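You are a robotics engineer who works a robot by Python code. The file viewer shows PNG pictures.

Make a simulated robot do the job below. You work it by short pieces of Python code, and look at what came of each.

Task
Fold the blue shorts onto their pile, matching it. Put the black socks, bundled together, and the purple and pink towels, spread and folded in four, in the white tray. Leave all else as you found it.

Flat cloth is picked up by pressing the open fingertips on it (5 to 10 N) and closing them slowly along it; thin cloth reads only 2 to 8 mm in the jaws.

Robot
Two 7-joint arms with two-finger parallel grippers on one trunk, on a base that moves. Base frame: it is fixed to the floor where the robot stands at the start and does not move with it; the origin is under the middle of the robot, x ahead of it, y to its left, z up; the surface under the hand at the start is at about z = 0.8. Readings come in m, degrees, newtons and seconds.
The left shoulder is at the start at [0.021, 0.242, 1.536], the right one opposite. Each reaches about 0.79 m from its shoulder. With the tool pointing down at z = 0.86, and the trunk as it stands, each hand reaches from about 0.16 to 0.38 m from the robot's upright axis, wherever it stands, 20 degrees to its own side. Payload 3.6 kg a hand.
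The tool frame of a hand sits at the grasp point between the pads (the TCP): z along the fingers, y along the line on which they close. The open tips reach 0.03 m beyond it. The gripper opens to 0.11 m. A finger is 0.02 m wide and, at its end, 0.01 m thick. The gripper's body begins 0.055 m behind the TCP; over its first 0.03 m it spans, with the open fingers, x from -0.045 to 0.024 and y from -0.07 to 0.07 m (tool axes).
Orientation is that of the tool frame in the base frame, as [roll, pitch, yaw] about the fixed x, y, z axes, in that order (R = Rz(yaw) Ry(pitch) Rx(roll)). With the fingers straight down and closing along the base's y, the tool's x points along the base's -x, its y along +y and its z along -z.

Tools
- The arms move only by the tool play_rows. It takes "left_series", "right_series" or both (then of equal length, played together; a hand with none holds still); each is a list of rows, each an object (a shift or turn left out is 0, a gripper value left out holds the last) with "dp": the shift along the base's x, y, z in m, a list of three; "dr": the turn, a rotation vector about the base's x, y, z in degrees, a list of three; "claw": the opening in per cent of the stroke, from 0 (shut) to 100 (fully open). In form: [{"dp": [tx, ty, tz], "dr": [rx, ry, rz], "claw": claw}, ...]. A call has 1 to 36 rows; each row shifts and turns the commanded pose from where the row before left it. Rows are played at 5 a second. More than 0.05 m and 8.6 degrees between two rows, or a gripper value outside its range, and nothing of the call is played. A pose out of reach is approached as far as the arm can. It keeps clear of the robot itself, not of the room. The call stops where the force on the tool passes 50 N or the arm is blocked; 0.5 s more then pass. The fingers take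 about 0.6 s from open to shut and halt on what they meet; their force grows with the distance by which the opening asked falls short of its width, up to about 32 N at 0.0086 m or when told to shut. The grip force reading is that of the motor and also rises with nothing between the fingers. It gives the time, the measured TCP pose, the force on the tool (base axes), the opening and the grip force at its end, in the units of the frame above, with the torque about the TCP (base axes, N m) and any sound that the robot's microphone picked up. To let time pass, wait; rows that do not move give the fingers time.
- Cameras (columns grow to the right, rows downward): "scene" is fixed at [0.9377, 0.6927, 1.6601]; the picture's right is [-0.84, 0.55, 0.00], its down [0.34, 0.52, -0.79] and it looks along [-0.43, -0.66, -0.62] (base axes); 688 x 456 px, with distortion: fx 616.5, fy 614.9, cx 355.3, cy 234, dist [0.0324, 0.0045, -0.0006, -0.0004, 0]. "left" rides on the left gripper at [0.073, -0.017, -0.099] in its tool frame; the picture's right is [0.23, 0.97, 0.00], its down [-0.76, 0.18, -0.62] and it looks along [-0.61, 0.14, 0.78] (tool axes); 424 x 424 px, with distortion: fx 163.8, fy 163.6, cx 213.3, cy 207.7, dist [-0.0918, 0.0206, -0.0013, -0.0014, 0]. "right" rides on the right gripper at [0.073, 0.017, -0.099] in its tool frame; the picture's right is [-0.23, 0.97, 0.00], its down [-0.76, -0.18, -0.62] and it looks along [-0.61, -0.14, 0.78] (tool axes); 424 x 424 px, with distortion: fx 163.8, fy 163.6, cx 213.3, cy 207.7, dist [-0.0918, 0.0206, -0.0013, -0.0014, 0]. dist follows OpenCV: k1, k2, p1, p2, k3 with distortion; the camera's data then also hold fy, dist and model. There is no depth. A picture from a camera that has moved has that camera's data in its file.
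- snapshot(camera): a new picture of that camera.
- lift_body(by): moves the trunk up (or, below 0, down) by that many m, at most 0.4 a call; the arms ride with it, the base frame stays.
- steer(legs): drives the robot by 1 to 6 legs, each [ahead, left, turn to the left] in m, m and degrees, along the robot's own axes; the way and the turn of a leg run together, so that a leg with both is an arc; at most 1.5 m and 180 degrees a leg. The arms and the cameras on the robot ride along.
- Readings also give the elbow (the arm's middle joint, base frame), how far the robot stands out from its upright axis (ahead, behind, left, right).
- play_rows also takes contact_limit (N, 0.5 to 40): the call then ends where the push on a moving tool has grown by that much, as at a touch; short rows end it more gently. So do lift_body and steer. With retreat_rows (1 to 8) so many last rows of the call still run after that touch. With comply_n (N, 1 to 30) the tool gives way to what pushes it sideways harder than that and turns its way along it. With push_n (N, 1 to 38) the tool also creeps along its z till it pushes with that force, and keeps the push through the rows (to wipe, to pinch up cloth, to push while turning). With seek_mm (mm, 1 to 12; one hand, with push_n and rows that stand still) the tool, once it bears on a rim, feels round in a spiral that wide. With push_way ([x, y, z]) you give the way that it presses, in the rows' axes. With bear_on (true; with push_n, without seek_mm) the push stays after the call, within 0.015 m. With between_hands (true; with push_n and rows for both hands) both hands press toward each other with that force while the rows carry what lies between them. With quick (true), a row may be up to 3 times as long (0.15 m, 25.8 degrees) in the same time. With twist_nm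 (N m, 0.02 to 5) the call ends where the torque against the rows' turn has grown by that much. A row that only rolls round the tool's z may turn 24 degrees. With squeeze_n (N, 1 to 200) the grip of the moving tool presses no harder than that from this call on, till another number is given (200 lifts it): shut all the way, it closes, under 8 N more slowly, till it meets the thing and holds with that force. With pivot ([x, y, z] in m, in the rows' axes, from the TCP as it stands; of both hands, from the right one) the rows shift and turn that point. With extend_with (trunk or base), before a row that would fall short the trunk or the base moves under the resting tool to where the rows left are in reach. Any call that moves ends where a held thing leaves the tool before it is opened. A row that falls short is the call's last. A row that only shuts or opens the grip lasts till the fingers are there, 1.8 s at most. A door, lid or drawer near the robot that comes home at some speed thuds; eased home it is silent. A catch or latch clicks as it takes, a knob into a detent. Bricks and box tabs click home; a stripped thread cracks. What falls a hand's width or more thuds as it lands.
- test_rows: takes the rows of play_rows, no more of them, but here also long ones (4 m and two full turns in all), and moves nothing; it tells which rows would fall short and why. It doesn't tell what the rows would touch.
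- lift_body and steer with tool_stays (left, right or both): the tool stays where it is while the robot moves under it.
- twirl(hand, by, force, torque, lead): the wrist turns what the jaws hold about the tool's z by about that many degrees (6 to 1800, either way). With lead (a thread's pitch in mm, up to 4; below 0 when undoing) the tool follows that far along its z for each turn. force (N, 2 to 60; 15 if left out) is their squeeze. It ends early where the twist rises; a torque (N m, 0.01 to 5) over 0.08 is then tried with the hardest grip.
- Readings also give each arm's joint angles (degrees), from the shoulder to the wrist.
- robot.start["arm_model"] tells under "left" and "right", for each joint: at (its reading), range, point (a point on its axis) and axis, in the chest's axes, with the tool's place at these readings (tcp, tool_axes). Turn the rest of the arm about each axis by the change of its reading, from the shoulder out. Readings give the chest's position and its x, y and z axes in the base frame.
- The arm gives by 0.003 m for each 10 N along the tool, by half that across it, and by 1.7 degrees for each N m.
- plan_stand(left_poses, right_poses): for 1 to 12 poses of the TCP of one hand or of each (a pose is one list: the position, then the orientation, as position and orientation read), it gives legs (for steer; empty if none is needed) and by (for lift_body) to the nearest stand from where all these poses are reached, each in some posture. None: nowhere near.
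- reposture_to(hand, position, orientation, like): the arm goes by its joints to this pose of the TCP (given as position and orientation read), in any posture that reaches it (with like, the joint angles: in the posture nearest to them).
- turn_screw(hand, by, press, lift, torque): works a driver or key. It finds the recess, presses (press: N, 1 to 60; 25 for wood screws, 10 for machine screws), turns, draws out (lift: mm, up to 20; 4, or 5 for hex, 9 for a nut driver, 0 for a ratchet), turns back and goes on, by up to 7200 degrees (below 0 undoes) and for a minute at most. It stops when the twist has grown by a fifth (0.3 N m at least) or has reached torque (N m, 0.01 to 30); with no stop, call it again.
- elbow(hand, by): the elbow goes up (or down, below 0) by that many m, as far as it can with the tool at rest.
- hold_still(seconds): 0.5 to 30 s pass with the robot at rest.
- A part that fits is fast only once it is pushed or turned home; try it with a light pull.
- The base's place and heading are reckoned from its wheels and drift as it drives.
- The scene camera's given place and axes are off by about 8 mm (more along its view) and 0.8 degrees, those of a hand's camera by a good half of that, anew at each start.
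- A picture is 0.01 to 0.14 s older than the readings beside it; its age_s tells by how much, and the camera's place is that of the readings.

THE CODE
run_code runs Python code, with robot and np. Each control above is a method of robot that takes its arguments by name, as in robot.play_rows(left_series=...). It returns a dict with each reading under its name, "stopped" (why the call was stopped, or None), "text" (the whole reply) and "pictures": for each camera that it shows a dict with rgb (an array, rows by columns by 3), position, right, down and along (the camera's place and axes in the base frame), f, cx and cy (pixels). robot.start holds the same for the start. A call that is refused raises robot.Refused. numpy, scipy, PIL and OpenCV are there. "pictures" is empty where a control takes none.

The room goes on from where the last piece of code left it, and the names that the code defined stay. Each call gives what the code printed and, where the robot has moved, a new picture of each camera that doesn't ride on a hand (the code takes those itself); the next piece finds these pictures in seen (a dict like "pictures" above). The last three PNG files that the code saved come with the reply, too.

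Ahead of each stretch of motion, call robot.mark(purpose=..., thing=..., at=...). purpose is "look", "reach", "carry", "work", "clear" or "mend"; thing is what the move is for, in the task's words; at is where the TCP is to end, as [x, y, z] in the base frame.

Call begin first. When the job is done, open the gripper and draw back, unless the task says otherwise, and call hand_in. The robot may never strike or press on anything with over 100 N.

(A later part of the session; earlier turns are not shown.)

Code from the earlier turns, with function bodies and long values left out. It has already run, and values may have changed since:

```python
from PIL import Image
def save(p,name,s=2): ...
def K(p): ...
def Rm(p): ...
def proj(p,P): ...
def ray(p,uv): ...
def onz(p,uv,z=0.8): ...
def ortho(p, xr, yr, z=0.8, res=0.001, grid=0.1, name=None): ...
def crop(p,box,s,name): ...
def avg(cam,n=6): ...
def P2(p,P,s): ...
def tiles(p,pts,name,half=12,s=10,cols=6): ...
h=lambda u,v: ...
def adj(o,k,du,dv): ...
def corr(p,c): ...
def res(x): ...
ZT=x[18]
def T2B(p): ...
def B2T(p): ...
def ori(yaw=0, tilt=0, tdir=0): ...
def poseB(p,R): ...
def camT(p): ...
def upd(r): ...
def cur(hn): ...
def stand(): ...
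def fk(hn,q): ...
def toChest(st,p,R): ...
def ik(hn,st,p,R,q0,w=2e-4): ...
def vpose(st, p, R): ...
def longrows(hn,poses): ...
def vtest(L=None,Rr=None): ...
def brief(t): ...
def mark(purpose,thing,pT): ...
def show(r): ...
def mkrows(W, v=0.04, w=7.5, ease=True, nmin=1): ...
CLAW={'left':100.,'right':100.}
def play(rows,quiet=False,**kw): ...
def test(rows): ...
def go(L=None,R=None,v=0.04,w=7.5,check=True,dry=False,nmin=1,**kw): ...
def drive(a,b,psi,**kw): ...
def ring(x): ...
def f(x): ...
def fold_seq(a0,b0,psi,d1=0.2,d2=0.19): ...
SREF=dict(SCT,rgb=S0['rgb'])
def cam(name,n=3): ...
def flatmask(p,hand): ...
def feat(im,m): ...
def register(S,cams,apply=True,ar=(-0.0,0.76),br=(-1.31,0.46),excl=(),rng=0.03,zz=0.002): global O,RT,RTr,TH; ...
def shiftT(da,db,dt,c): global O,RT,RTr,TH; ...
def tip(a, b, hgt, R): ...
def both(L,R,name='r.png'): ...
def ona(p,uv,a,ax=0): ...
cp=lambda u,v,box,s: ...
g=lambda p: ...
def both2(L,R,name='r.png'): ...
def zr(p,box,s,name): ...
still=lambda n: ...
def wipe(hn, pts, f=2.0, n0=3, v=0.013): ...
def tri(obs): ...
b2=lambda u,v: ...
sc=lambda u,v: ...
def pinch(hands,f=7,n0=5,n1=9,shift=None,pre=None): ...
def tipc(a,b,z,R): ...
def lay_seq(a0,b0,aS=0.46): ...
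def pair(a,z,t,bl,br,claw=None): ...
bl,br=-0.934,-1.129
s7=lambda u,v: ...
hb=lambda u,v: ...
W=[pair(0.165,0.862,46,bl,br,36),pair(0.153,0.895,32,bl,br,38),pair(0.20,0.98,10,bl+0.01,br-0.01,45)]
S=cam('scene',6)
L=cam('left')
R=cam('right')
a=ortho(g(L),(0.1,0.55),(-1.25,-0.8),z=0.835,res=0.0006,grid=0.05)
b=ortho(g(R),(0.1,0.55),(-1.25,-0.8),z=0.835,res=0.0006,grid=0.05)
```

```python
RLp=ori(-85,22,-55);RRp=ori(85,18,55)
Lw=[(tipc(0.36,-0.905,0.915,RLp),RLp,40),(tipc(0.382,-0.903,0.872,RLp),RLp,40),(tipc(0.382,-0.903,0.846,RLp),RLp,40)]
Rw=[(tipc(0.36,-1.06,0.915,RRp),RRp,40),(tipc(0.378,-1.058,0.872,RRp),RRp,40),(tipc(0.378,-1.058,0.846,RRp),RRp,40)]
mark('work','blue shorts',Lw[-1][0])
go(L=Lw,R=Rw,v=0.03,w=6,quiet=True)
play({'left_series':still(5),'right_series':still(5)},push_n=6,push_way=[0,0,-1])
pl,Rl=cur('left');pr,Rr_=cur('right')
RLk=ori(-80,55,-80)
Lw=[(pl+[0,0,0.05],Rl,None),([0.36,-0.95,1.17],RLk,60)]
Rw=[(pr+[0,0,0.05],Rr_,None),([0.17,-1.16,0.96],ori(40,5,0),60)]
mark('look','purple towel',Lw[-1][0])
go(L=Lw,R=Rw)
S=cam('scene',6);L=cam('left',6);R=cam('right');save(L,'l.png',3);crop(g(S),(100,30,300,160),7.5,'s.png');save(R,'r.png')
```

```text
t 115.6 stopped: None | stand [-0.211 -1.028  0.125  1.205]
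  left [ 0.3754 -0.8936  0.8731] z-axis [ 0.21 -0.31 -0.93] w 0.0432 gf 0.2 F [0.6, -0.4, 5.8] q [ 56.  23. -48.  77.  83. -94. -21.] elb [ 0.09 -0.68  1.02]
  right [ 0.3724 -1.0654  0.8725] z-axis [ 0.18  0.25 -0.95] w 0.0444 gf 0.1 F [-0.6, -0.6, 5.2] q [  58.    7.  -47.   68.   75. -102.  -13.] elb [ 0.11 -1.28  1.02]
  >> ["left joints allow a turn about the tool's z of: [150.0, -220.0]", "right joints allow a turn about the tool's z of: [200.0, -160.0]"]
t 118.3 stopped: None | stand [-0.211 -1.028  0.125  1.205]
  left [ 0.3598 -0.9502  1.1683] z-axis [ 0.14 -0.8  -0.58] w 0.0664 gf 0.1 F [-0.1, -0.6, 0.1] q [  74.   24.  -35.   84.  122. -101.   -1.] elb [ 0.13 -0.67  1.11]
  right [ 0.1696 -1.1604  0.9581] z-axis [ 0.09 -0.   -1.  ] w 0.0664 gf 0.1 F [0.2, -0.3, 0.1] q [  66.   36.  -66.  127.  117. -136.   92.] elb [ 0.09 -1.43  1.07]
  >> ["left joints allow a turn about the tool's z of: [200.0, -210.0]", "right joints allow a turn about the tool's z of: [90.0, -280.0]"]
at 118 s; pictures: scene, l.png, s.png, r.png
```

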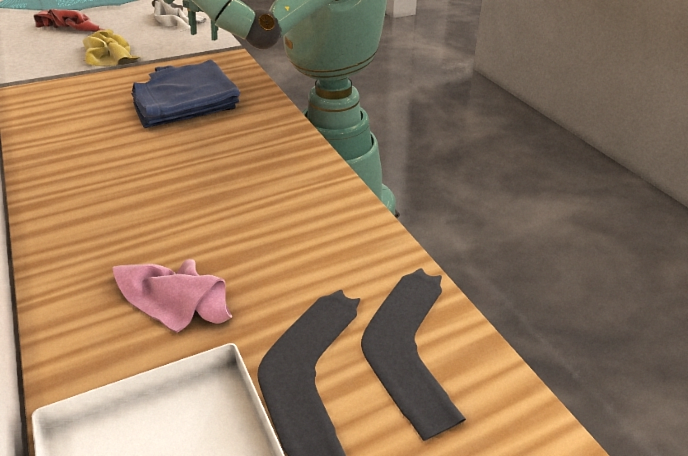

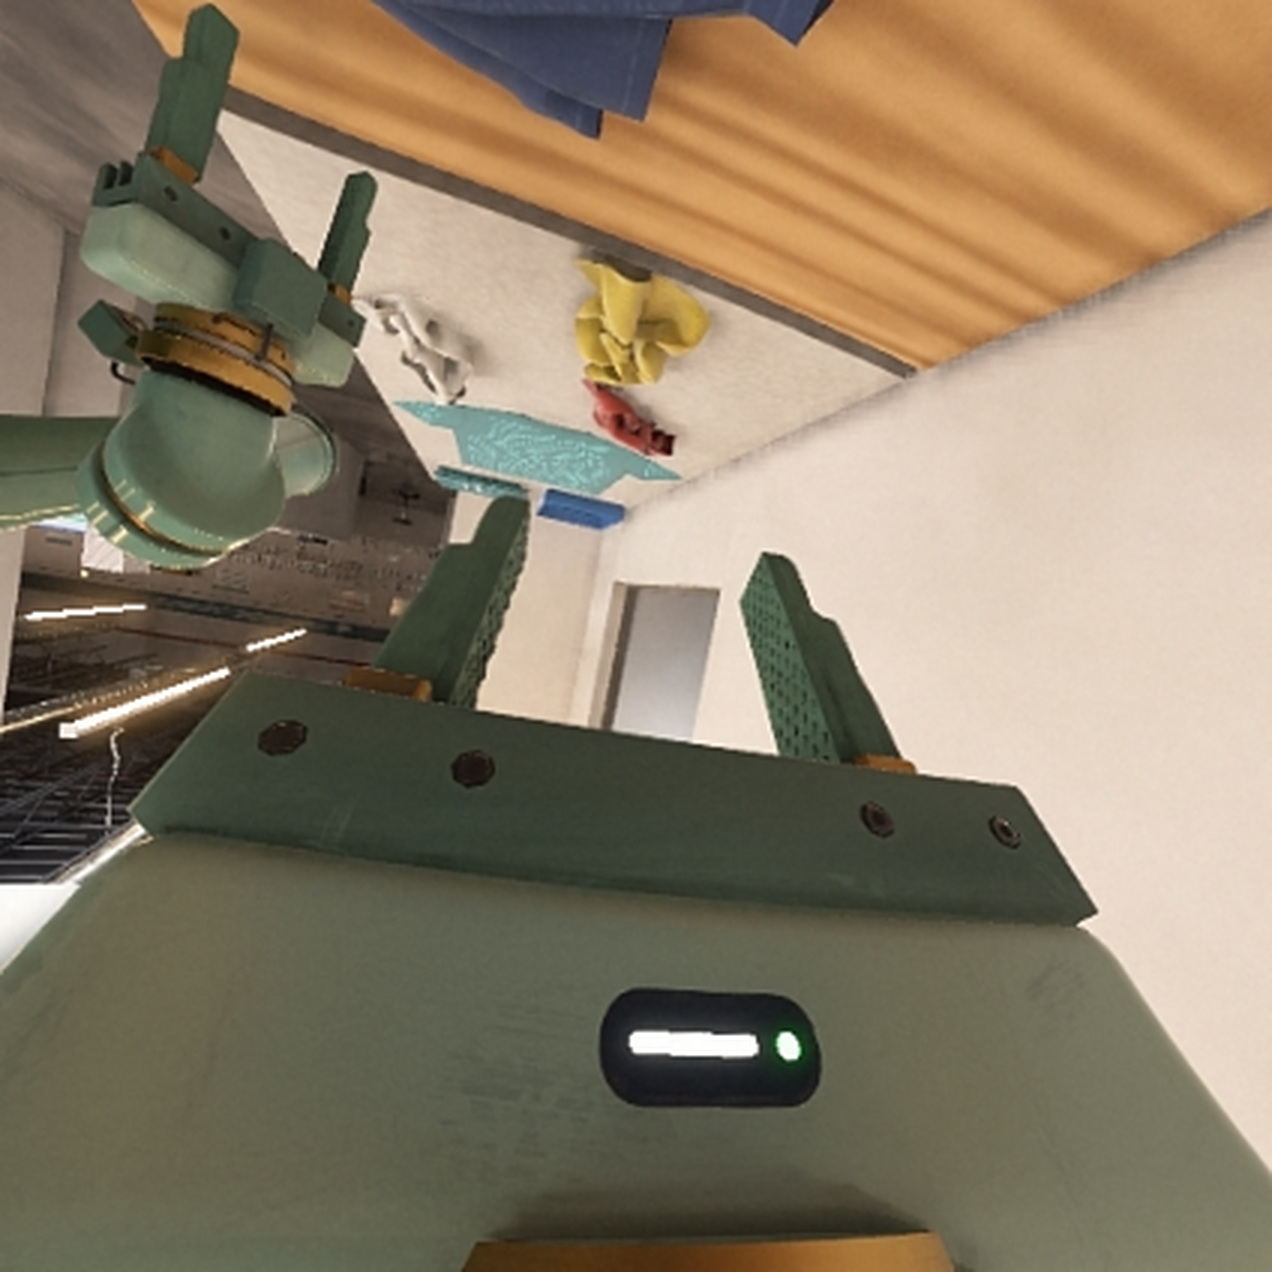

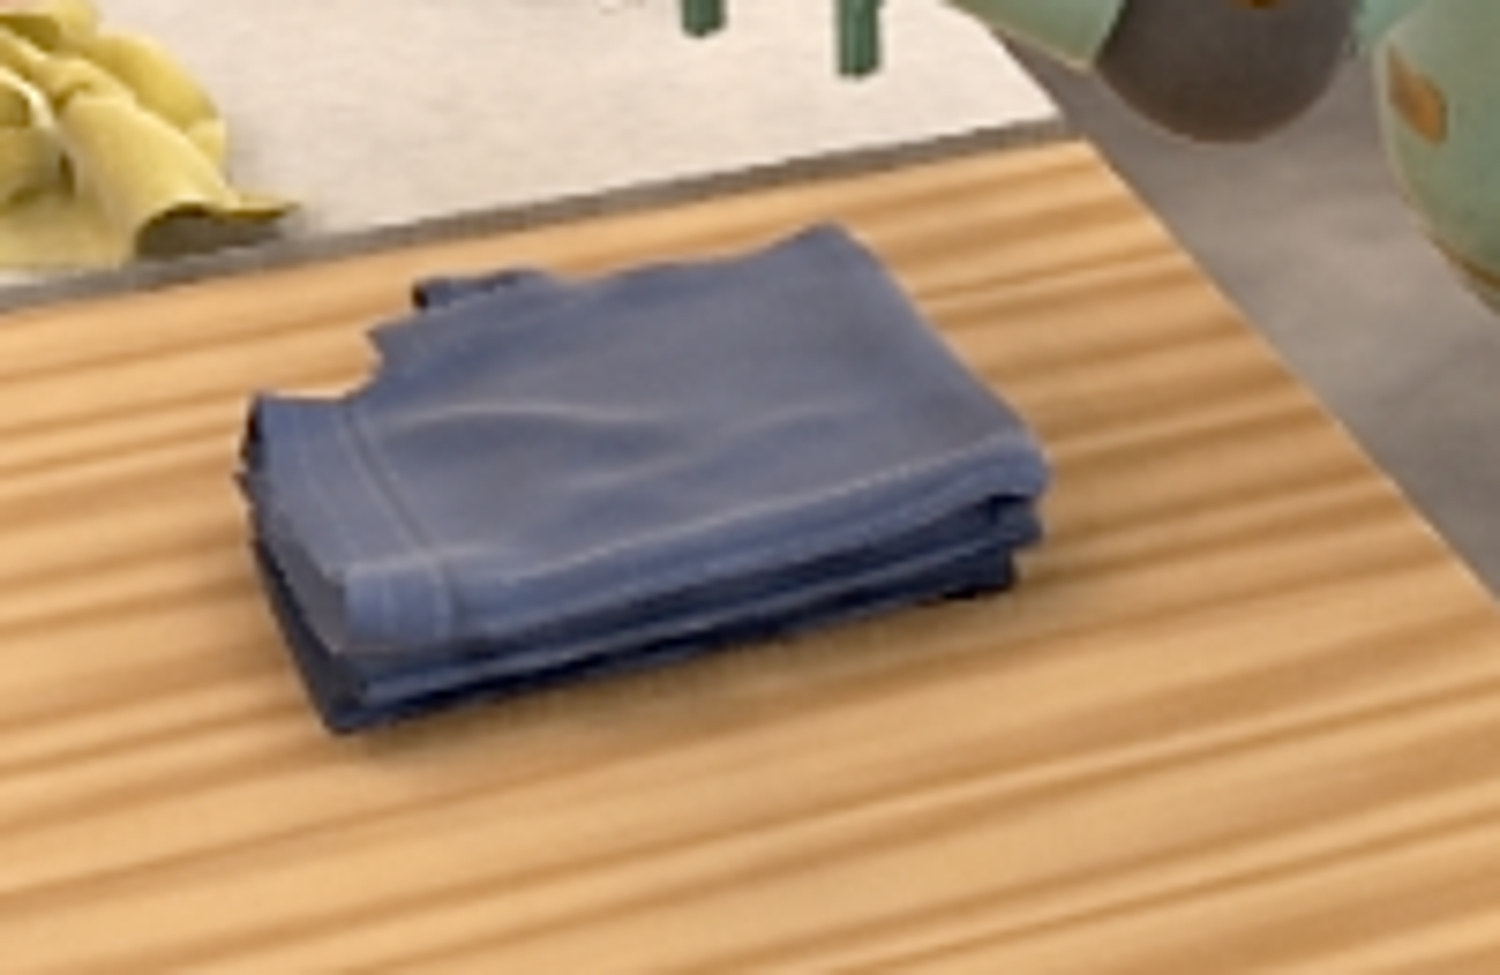

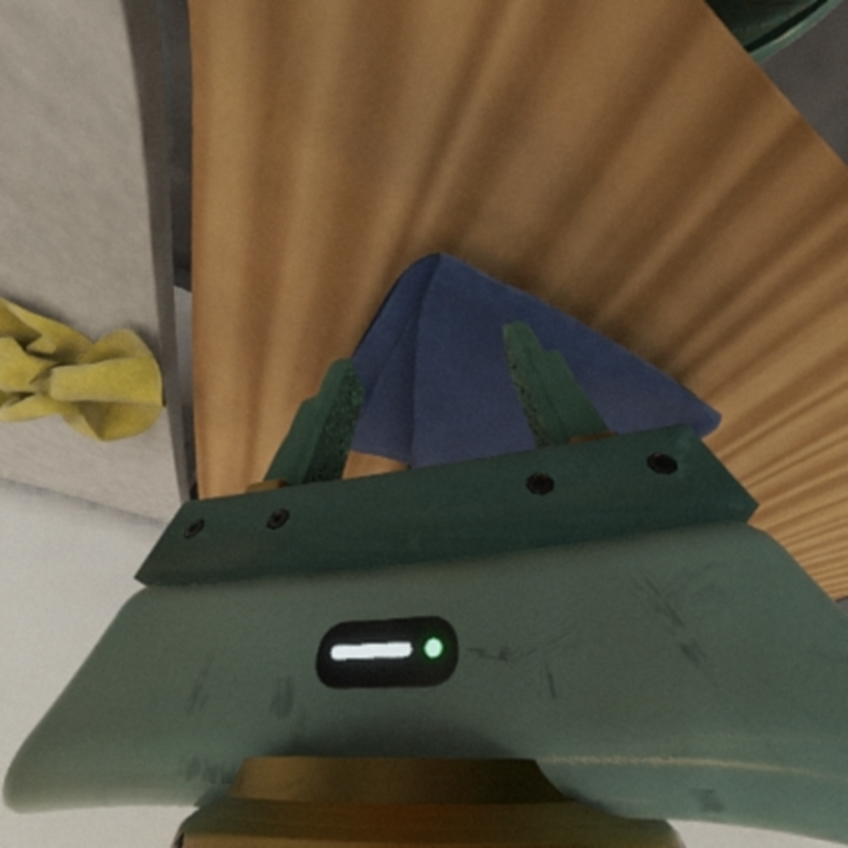

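```python
mark('reach','black socks',[0.17,0.0,0.96])
r=drive(-0.21,0.10,0)
mark('look','purple towel',[0.36,0.33,1.13])
go(L=[([0.36,0.33,1.13],ori(55,42,65),45)],R=[([0.24,-0.02,0.96],ori(100),45)])
S=cam('scene',4);L=cam('left',6);R=cam('right');save(L,'l.png',3);save(R,'r.png')
register(S,{'left':L,'right':R},apply=False,rng=0.07)
```

```text
t 124.9 stopped: None | stand [-0.225  0.079  1.425  1.205]
  left [0.347  0.1664 1.1676] z-axis [ 0.16 -0.8  -0.58] w 0.0664 gf 0.0 F [-0.1, -0.3, 0.0] q [  74.   24.  -35.   84.  122. -101.   -1.] elb [0.11 0.44 1.11]
  right [ 0.1603 -0.0467  0.958 ] z-axis [ 0.09  0.   -1.  ] w 0.0664 gf 0.0 F [0.1, -0.4, -0.1] q [  66.   36.  -67.  127.  117. -136.   92.] elb [ 0.09 -0.32  1.07]
t 129.3 stopped: None | stand [-0.225  0.079  1.525  1.206]
  left [0.3601 0.3315 1.1307] z-axis [ 0.28  0.61 -0.74] w 0.0513 gf 0.0 F [0.4, -0.4, 0.0] q [ 112.   26.  -99.   84.  120. -140.  159.] elb [0.12 0.44 1.27]
  right [ 0.2393 -0.0202  0.9602] z-axis [ 0. -0. -1.] w 0.0513 gf 0.1 F [0.1, -0.3, -0.2] q [  67.   25.  -61.  103.  120. -141.   22.] elb [ 0.11 -0.27  1.07]
  >> ["left joints allow a turn about the tool's z of: [340.0, -30.0]", "right joints allow a turn about the tool's z of: [200.0, -200.0]"]
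register: da 0.0128 db 0.0414 dpsi -0.75 about [ 0.2582 -0.0004] ncc 0.90 17346
at 129 s; pictures: scene, l.png, r.png
```

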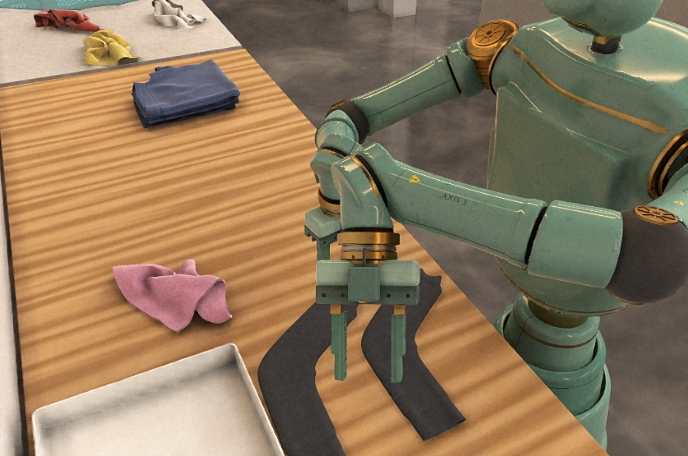

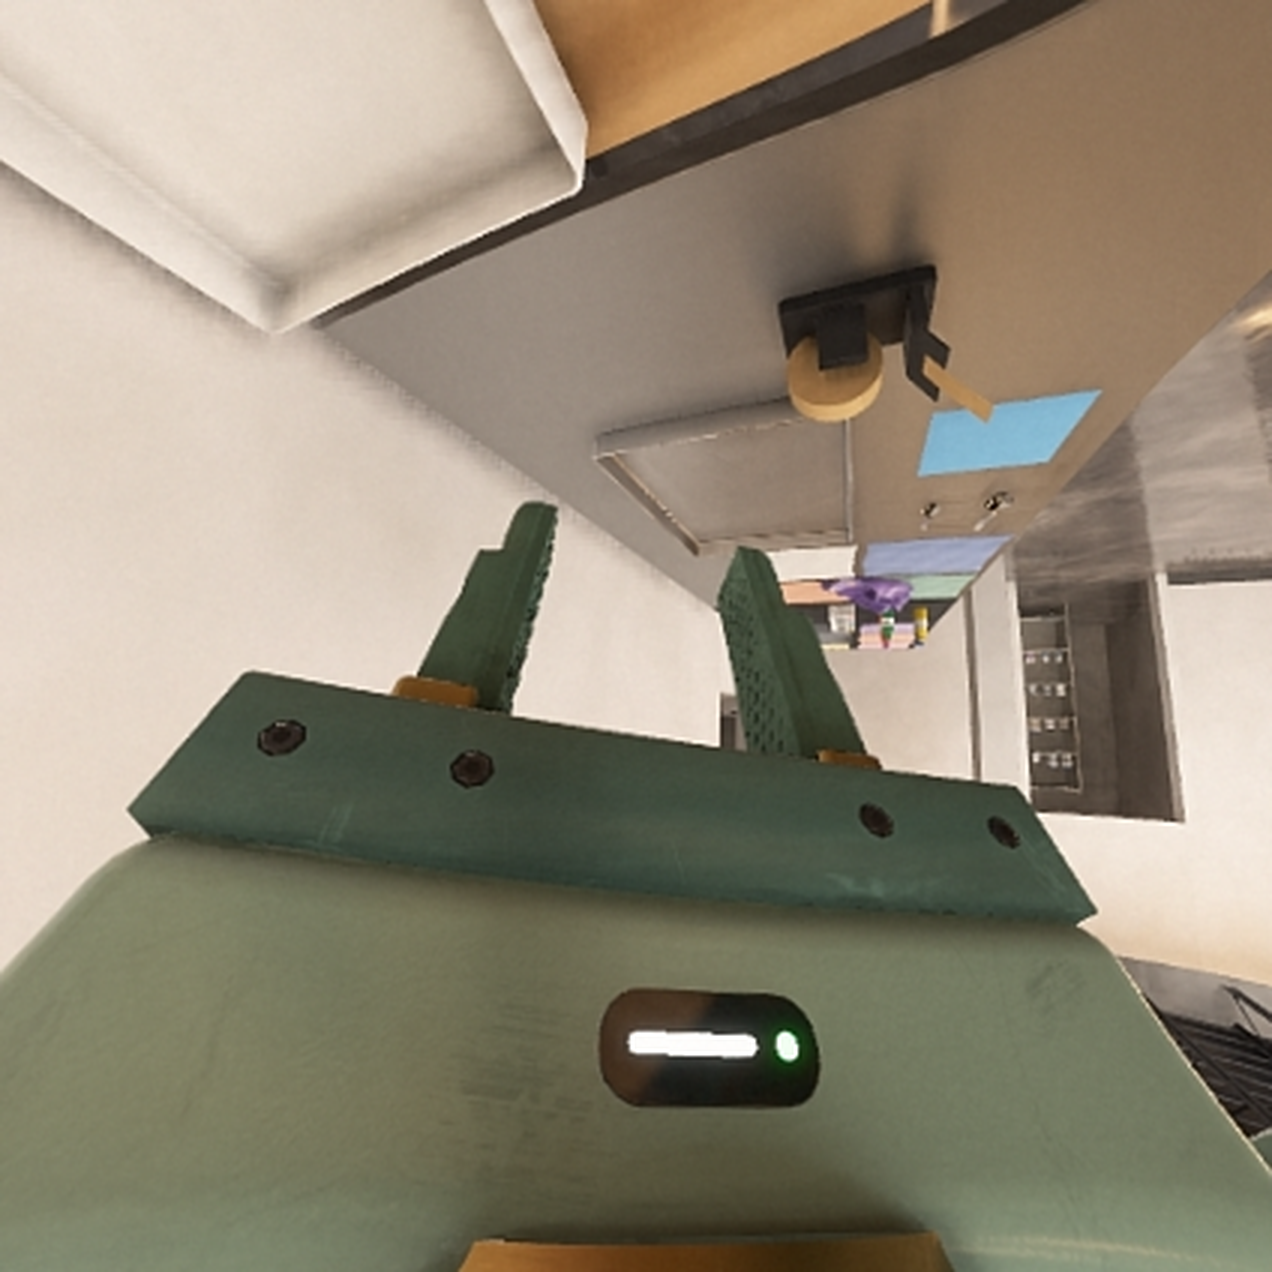

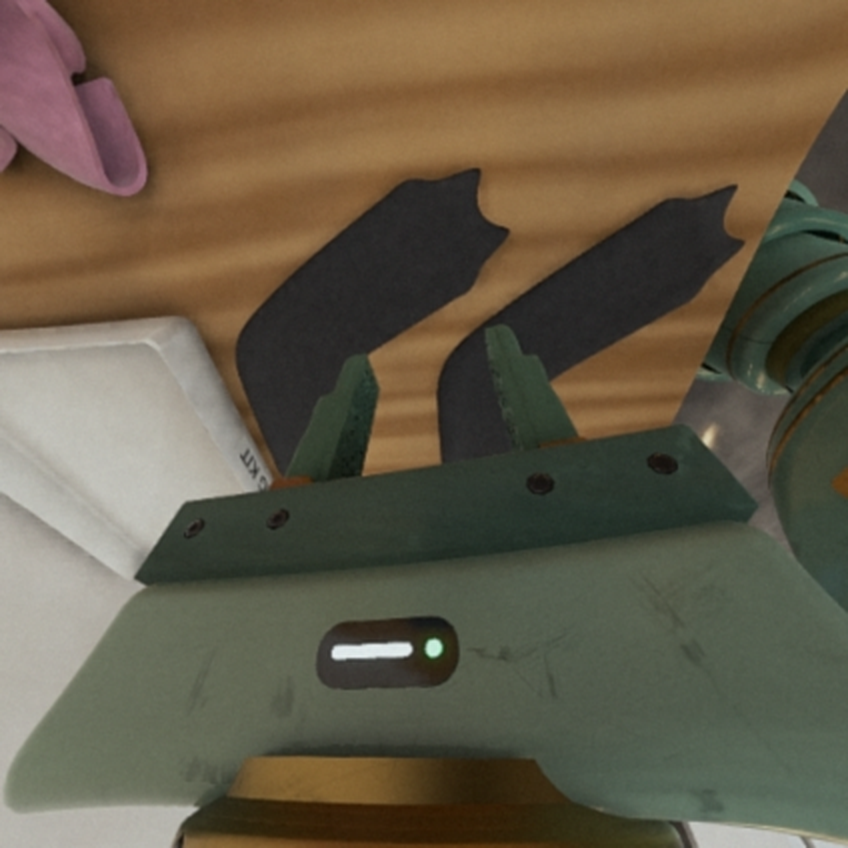

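```python
register(S,{'left':L,'right':R},rng=0.07); print(stand())
L=cam('left',10);R=cam('right'); L_purple=L
zr(L,(230,120,350,230),11,'l.png')
print(onz(L,[((875+.5)/3-.5,(590+.5)/3-.5)],0.82),L['position'])
a=ortho(g(SREF),(-0.03,0.55),(-0.12,0.4),z=ZT+0.004,res=0.0007,grid=0.05);b=ortho(g(R),(-0.03,0.55),(-0.12,0.4),z=ZT+0.004,res=0.0007,grid=0.05)
Image.fromarray(np.hstack([a,b])).save('s.png')
ortho(g(L),(-0.1,0.9),(0.3,3.2),z=0.8,res=0.002,grid=0.2,name='r.png');
```

```text
register: da 0.0128 db 0.0414 dpsi -0.75 about [ 0.2582 -0.0004] ncc 0.90 17346
(np.float64(-0.211573830720555), np.float64(0.12626729917021368), np.float64(0.7733436611761002), 1.2059)
[[0.2634 1.6639 0.82  ]] [0.3308 0.2582 1.1536]
at 129 s; pictures: l.png, s.png, r.png
```

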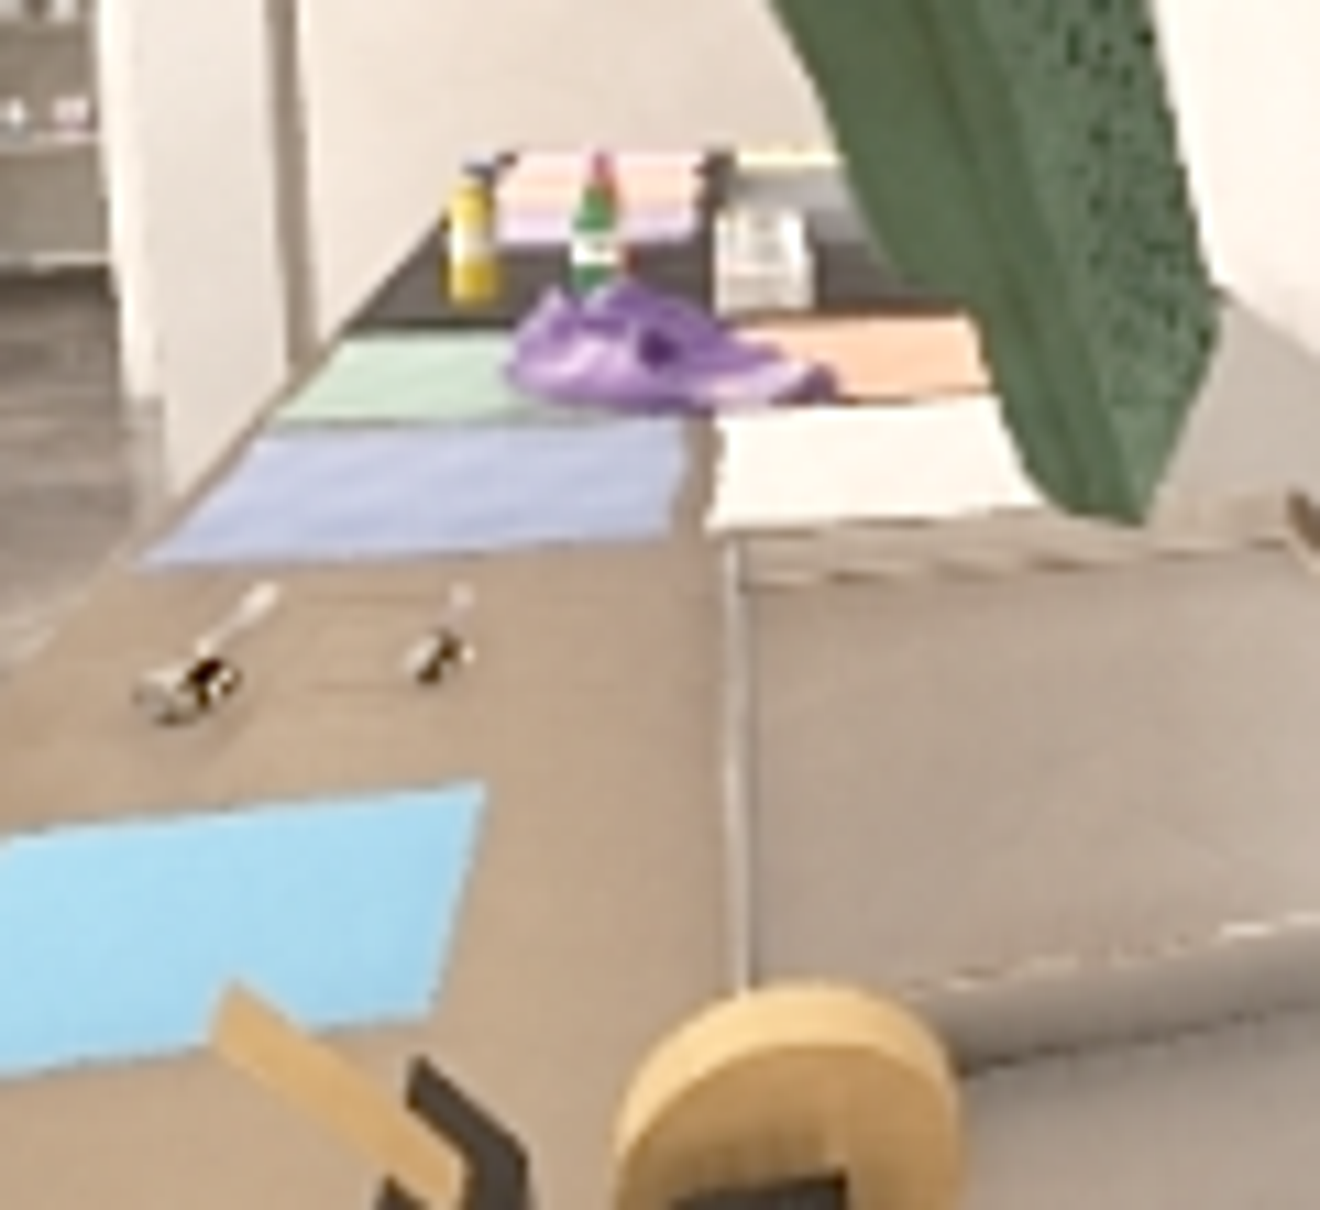

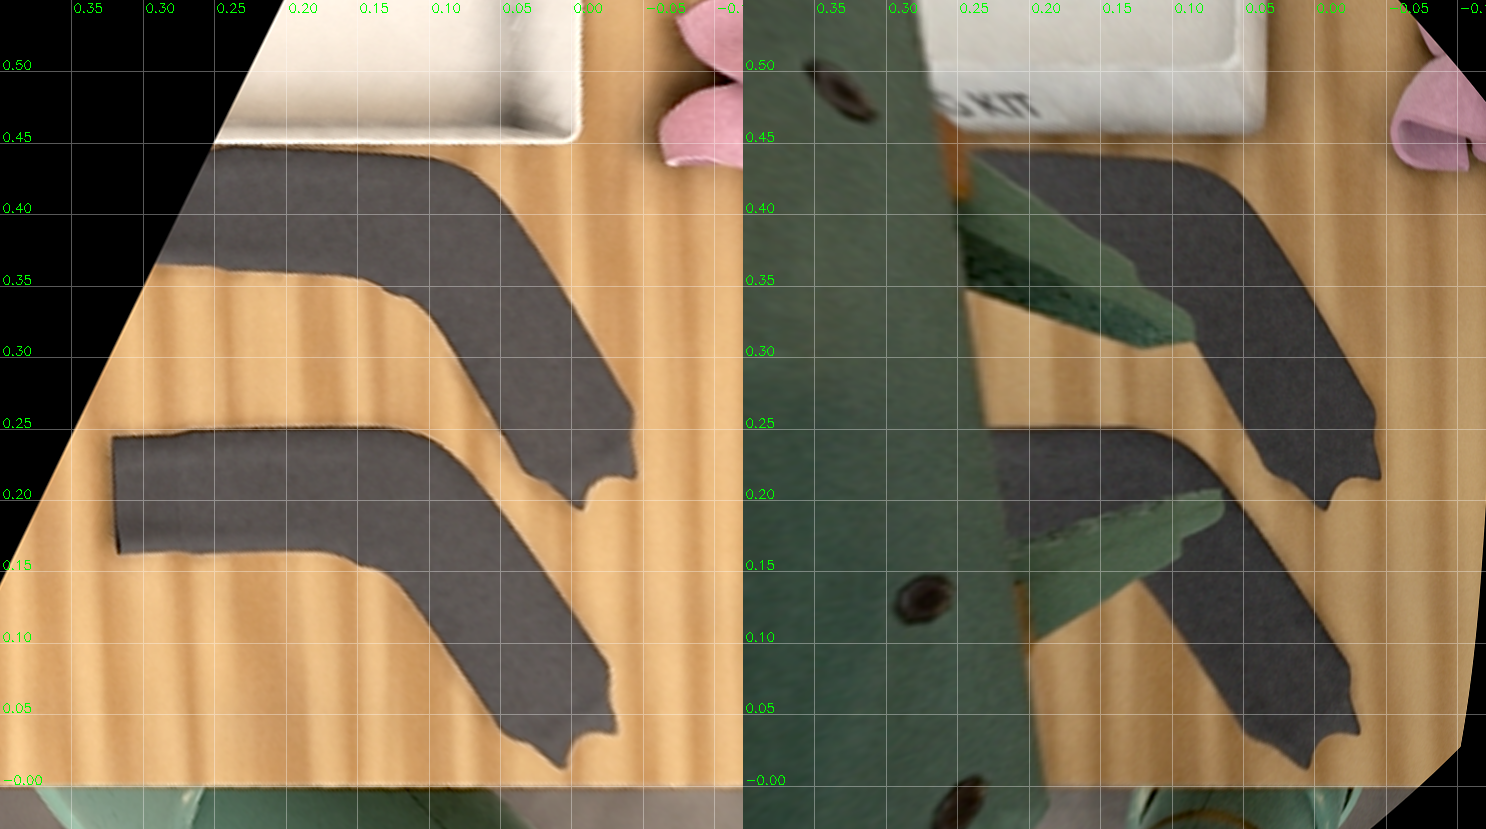

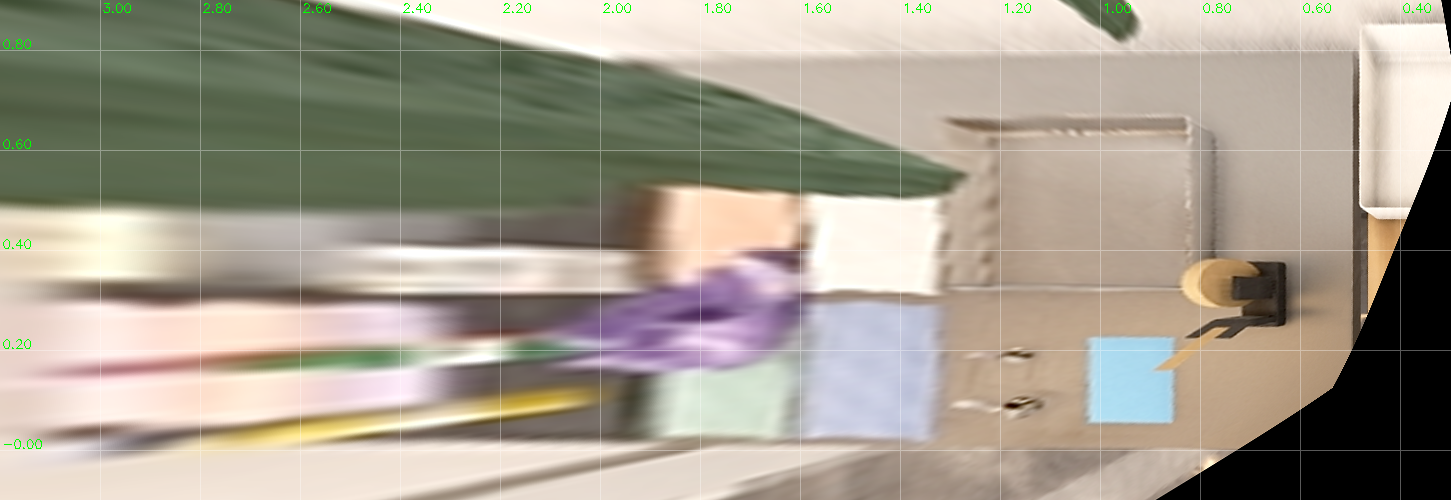

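```python
RLs=ori(0,10,0); RRs=ori(122)
Lw=[(tip(0.40,0.26,0.10,RLs),RLs,36),(tip(0.406,0.252,0.012,RLs),RLs,36)]
Rw=[(tip(0.262,0.003,0.07,RRs),RRs,36),(tip(0.265,0.004,0.012,RRs),RRs,36)]
mark('reach','black socks',Lw[-1][0])
go(L=Lw,R=Rw,v=0.035,w=7)
L=cam('left');R=cam('right');both2(L,R)
```

```text
t 132.5 stopped: None | stand [-0.212  0.126  0.673  1.205]
  left [0.4013 0.2509 0.8387] z-axis [ 0.17  0.   -0.98] w 0.0394 gf 0.1 F [-0.1, -0.3, -0.1] q [ 72.  14. -76.  57.  85. -90.  69.] elb [0.14 0.42 1.08]
  right [0.265  0.0045 0.8376] z-axis [-0.01 -0.   -1.  ] w 0.0394 gf 0.1 F [0.3, -0.4, 0.0] q [  47.   20.  -50.   92.   90. -130.  -25.] elb [ 0.06 -0.2   0.98]
  >> ["left joints allow a turn about the tool's z of: [240.0, -100.0]", "right joints allow a turn about the tool's z of: [190.0, -140.0]"]
at 133 s; pictures: scene, r.png
```

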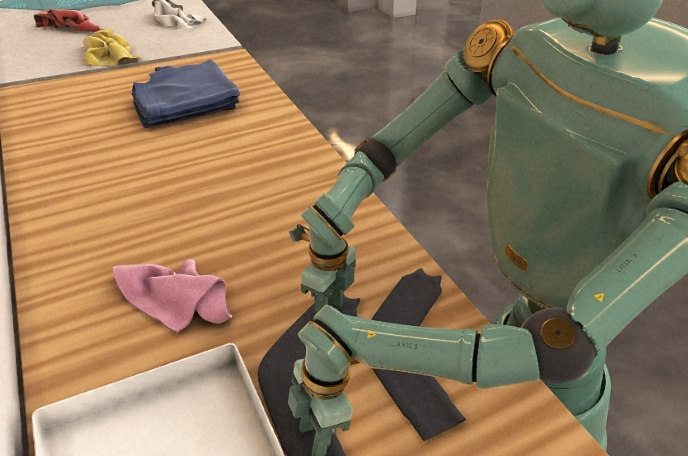

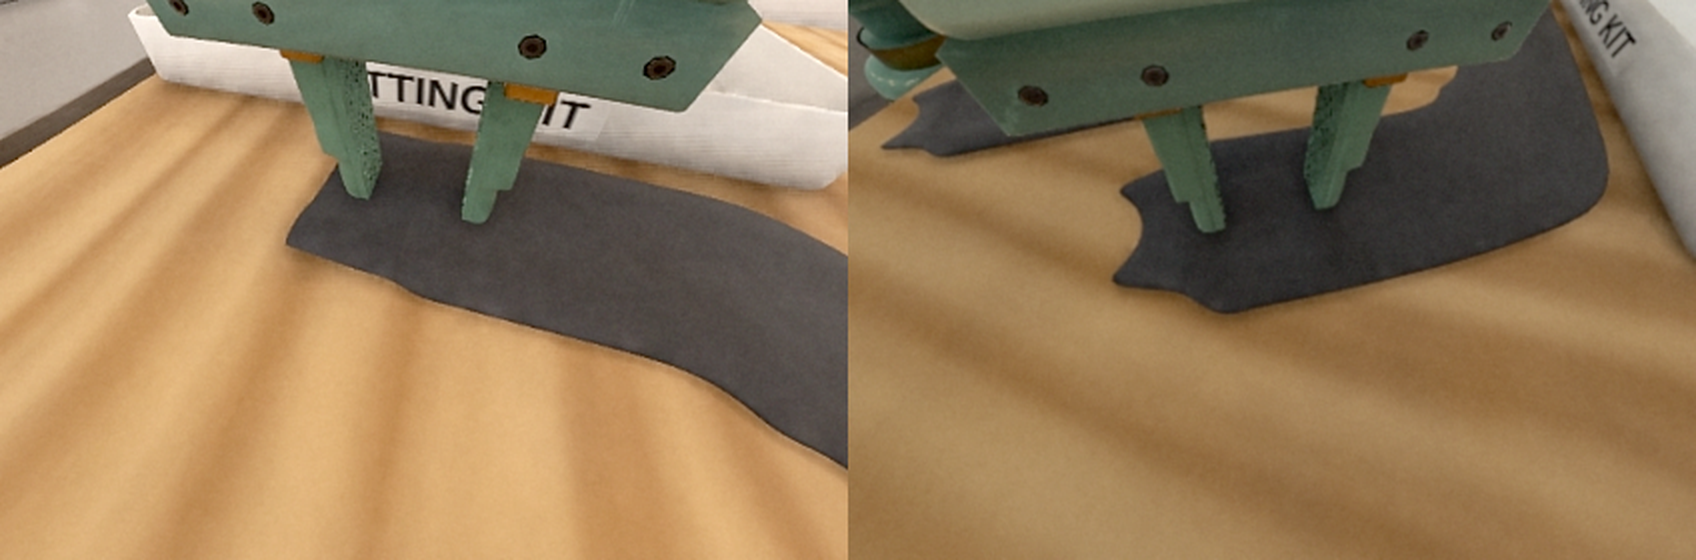

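```python
df=np.array([np.cos(np.radians(32)),np.sin(np.radians(32)),0])
mark('work','black socks',tip(0.406,0.235,0.003,RLs))
pinch(['left','right'],f=7,n0=4,n1=7,shift={'left':[0,-0.017,0],'right':0.017*df})
# where these held points belong on the near sock
GL=np.array([0.206,0.278-0.017]); df2=np.array([np.cos(np.radians(35.5)),np.sin(np.radians(35.5))]); GR=np.array([0.082,0.021])+0.017*df2
RLs2=ori(3.5,5,0);RRs2=ori(125.5)
Lw=[(tip(0.395,0.236,0.035,RLs),RLs,None),(tip(0.30,0.248,0.055,RLs2),RLs2,None)]
Rw=[(tip(0.27,0.014,0.035,RRs),RRs,None),(tip(0.185,0.022,0.055,RRs2),RRs2,None)]
mark('carry','black socks',tip(*GL,0.012,RLs2))
go(L=Lw,R=Rw,v=0.022,w=6)
S=cam('scene',4);L=cam('left');R=cam('right');both2(L,R);crop(g(S),(230,230,520,456),5,'s.png')
```

```text
t 135.3 stopped: None | stand [-0.212  0.126  0.773  1.205]
  left [0.4008 0.2346 0.8336] z-axis [ 0.18  0.   -0.98] w 0.0035 gf 31.9 F [-0.1, 1.0, 8.2] q [ 72.  11. -76.  55.  84. -89.  70.] elb [0.14 0.4  1.07]
  right [0.2797 0.0136 0.8308] z-axis [-0.  0. -1.] w 0.0038 gf 32.1 F [-1.0, -1.0, 5.5] q [  48.   17.  -50.   87.   87. -128.  -29.] elb [ 0.07 -0.18  0.98]
  >> ["left joints allow a turn about the tool's z of: [240.0, -100.0]", "right joints allow a turn about the tool's z of: [220.0, -140.0]"]
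t 137.9 stopped: None | stand [-0.212  0.126  0.673  1.205]
  left [0.2976 0.2479 0.8792] z-axis [ 0.09 -0.   -1.  ] w 0.0035 gf 31.6 F [0.0, -0.4, 0.1] q [  72.   27.  -79.   91.   96. -105.   98.] elb [0.12 0.49 1.08]
  right [0.1854 0.0228 0.8789] z-axis [-0.  0. -1.] w 0.0038 gf 31.9 F [0.2, -0.2, 0.3] q [  49.   27.  -59.  114.  105. -139.   -3.] elb [ 0.06 -0.23  1.  ]
  >> ["left joints allow a turn about the tool's z of: [270.0, -70.0]", "right joints allow a turn about the tool's z of: [180.0, -180.0]"]
at 138 s; pictures: scene, r.png, s.png
```

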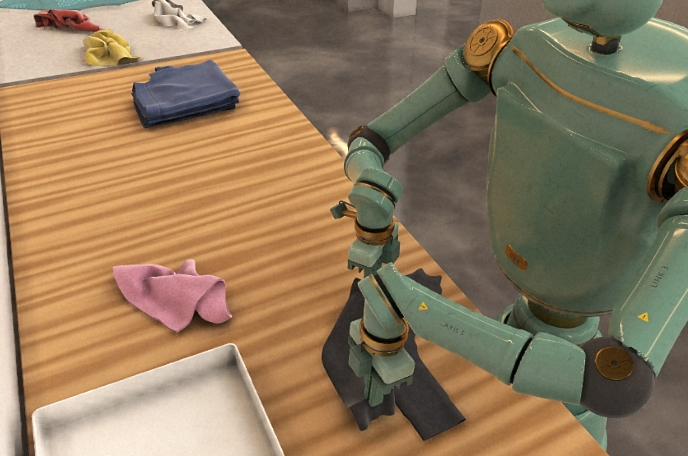

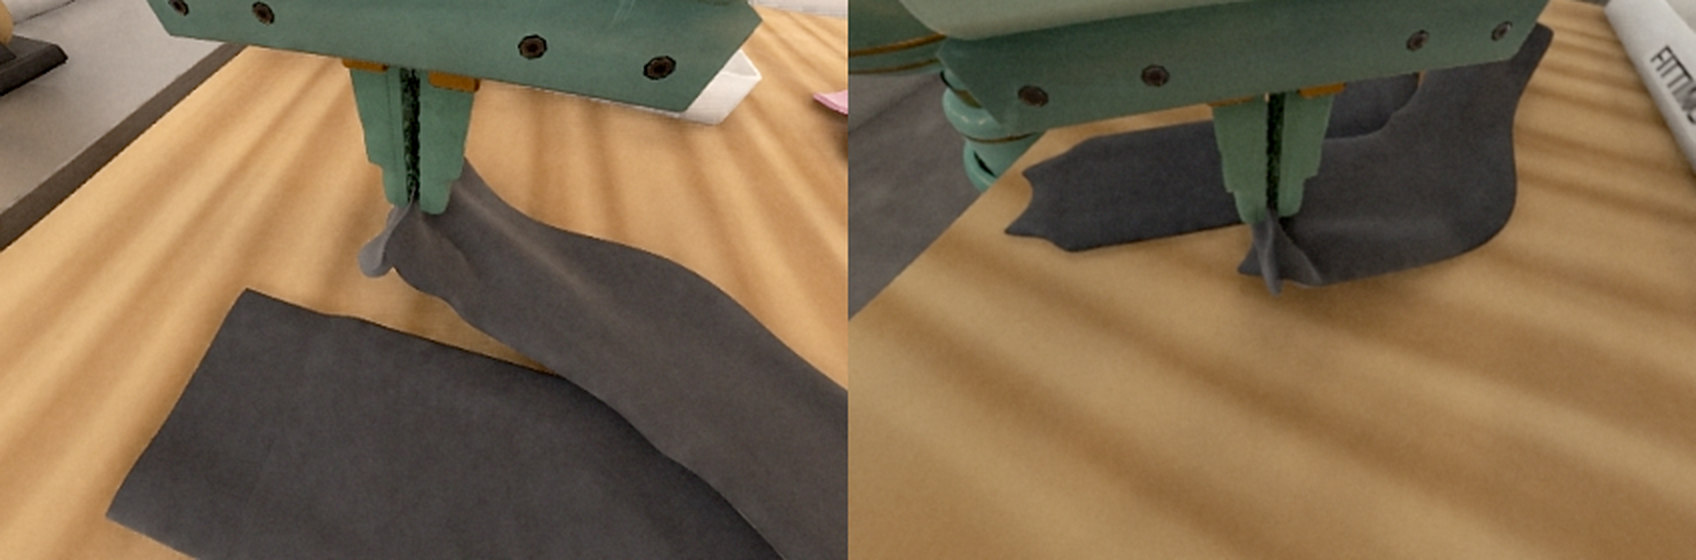

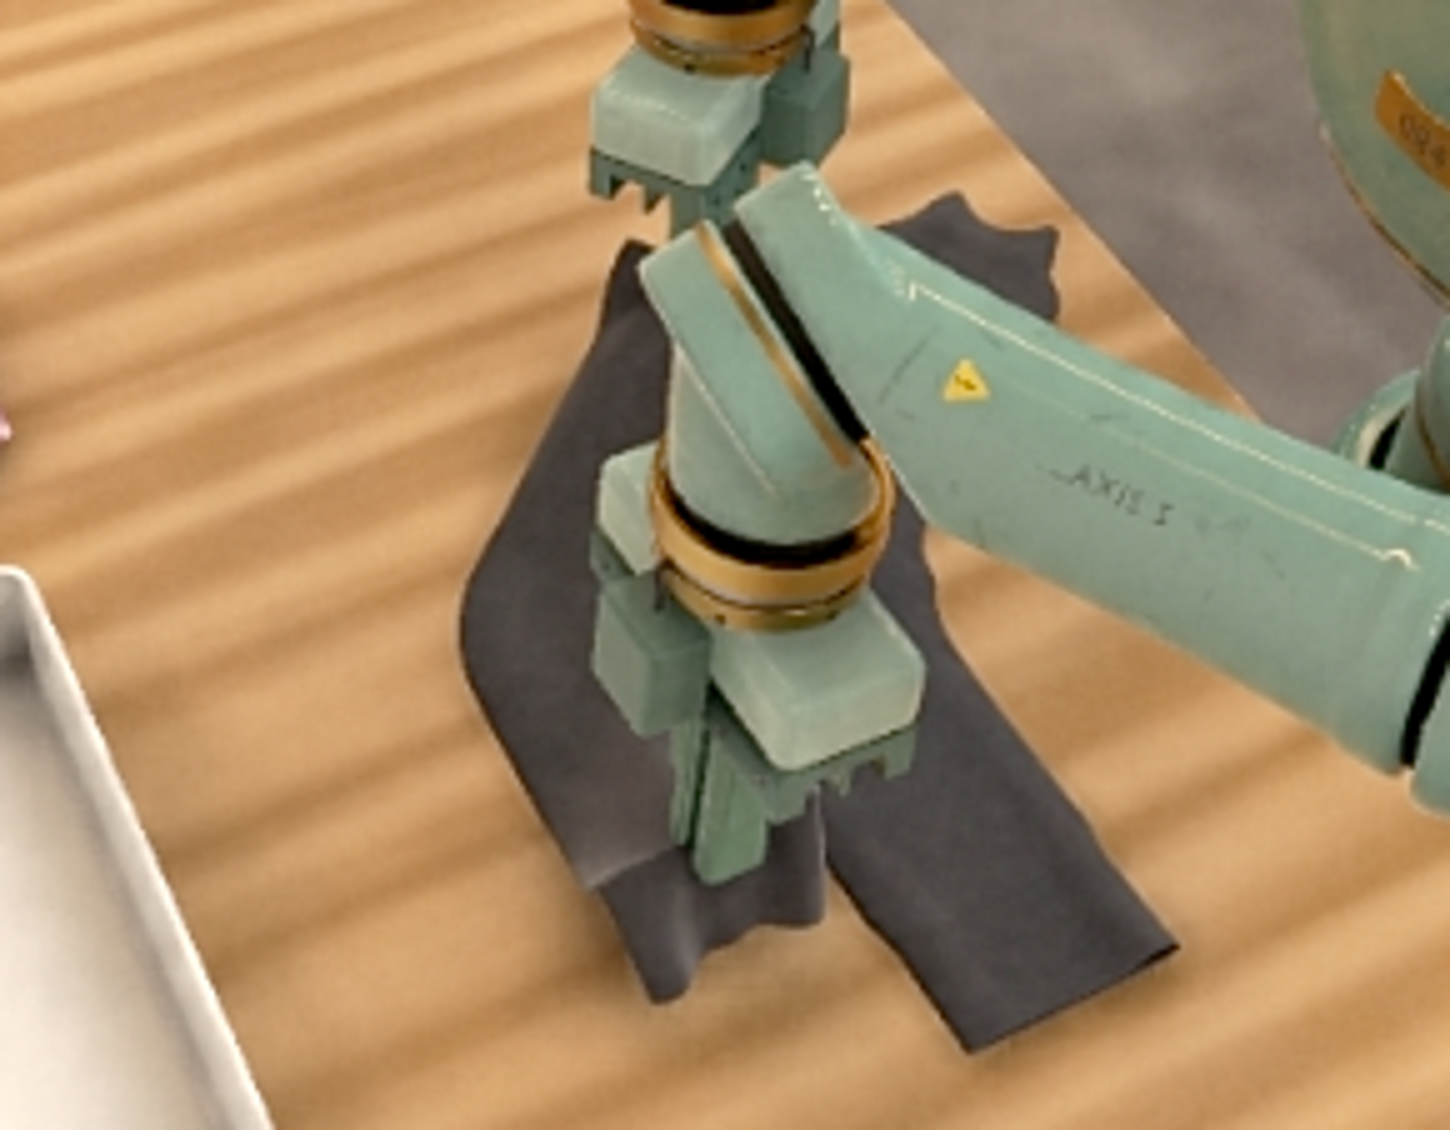

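```python
RLs3=ori(3.5)
Lw=[(tip(0.255,0.262,0.07,RLs2),RLs2,None),(tip(0.215,0.27,0.04,RLs3),RLs3,None),(tip(*GL,0.013,RLs3),RLs3,None)]
Rw=[(tip(0.14,0.024,0.07,RRs2),RRs2,None),(tip(0.094,0.024,0.04,RRs2),RRs2,None),(tip(*GR,0.013,RRs2),RRs2,None)]
go(L=Lw,R=Rw,v=0.018,w=6)
S=cam('scene',4);L=cam('left');R=cam('right');both2(L,R);crop(g(S),(290,230,520,456),5,'s.png')
```

```text
t 140.4 stopped: None | stand [-0.212  0.126  0.673  1.206]
  left [0.2063 0.2609 0.8393] z-axis [-0.  0. -1.] w 0.0035 gf 31.6 F [-0.2, -0.1, 0.2] q [  66.   34.  -84.  106.   95. -104.  108.] elb [0.09 0.52 1.06]
  right [0.0957 0.0307 0.8399] z-axis [ 0. -0. -1.] w 0.0038 gf 31.9 F [0.1, -0.6, 1.1] q [  39.   29.  -66.  126.   94. -137.    5.] elb [ 0.02 -0.24  0.96]
  >> ["left joints allow a turn about the tool's z of: [280.0, -60.0]", "right joints allow a turn about the tool's z of: [160.0, -180.0]"]
at 141 s; pictures: scene, r.png, s.png
```

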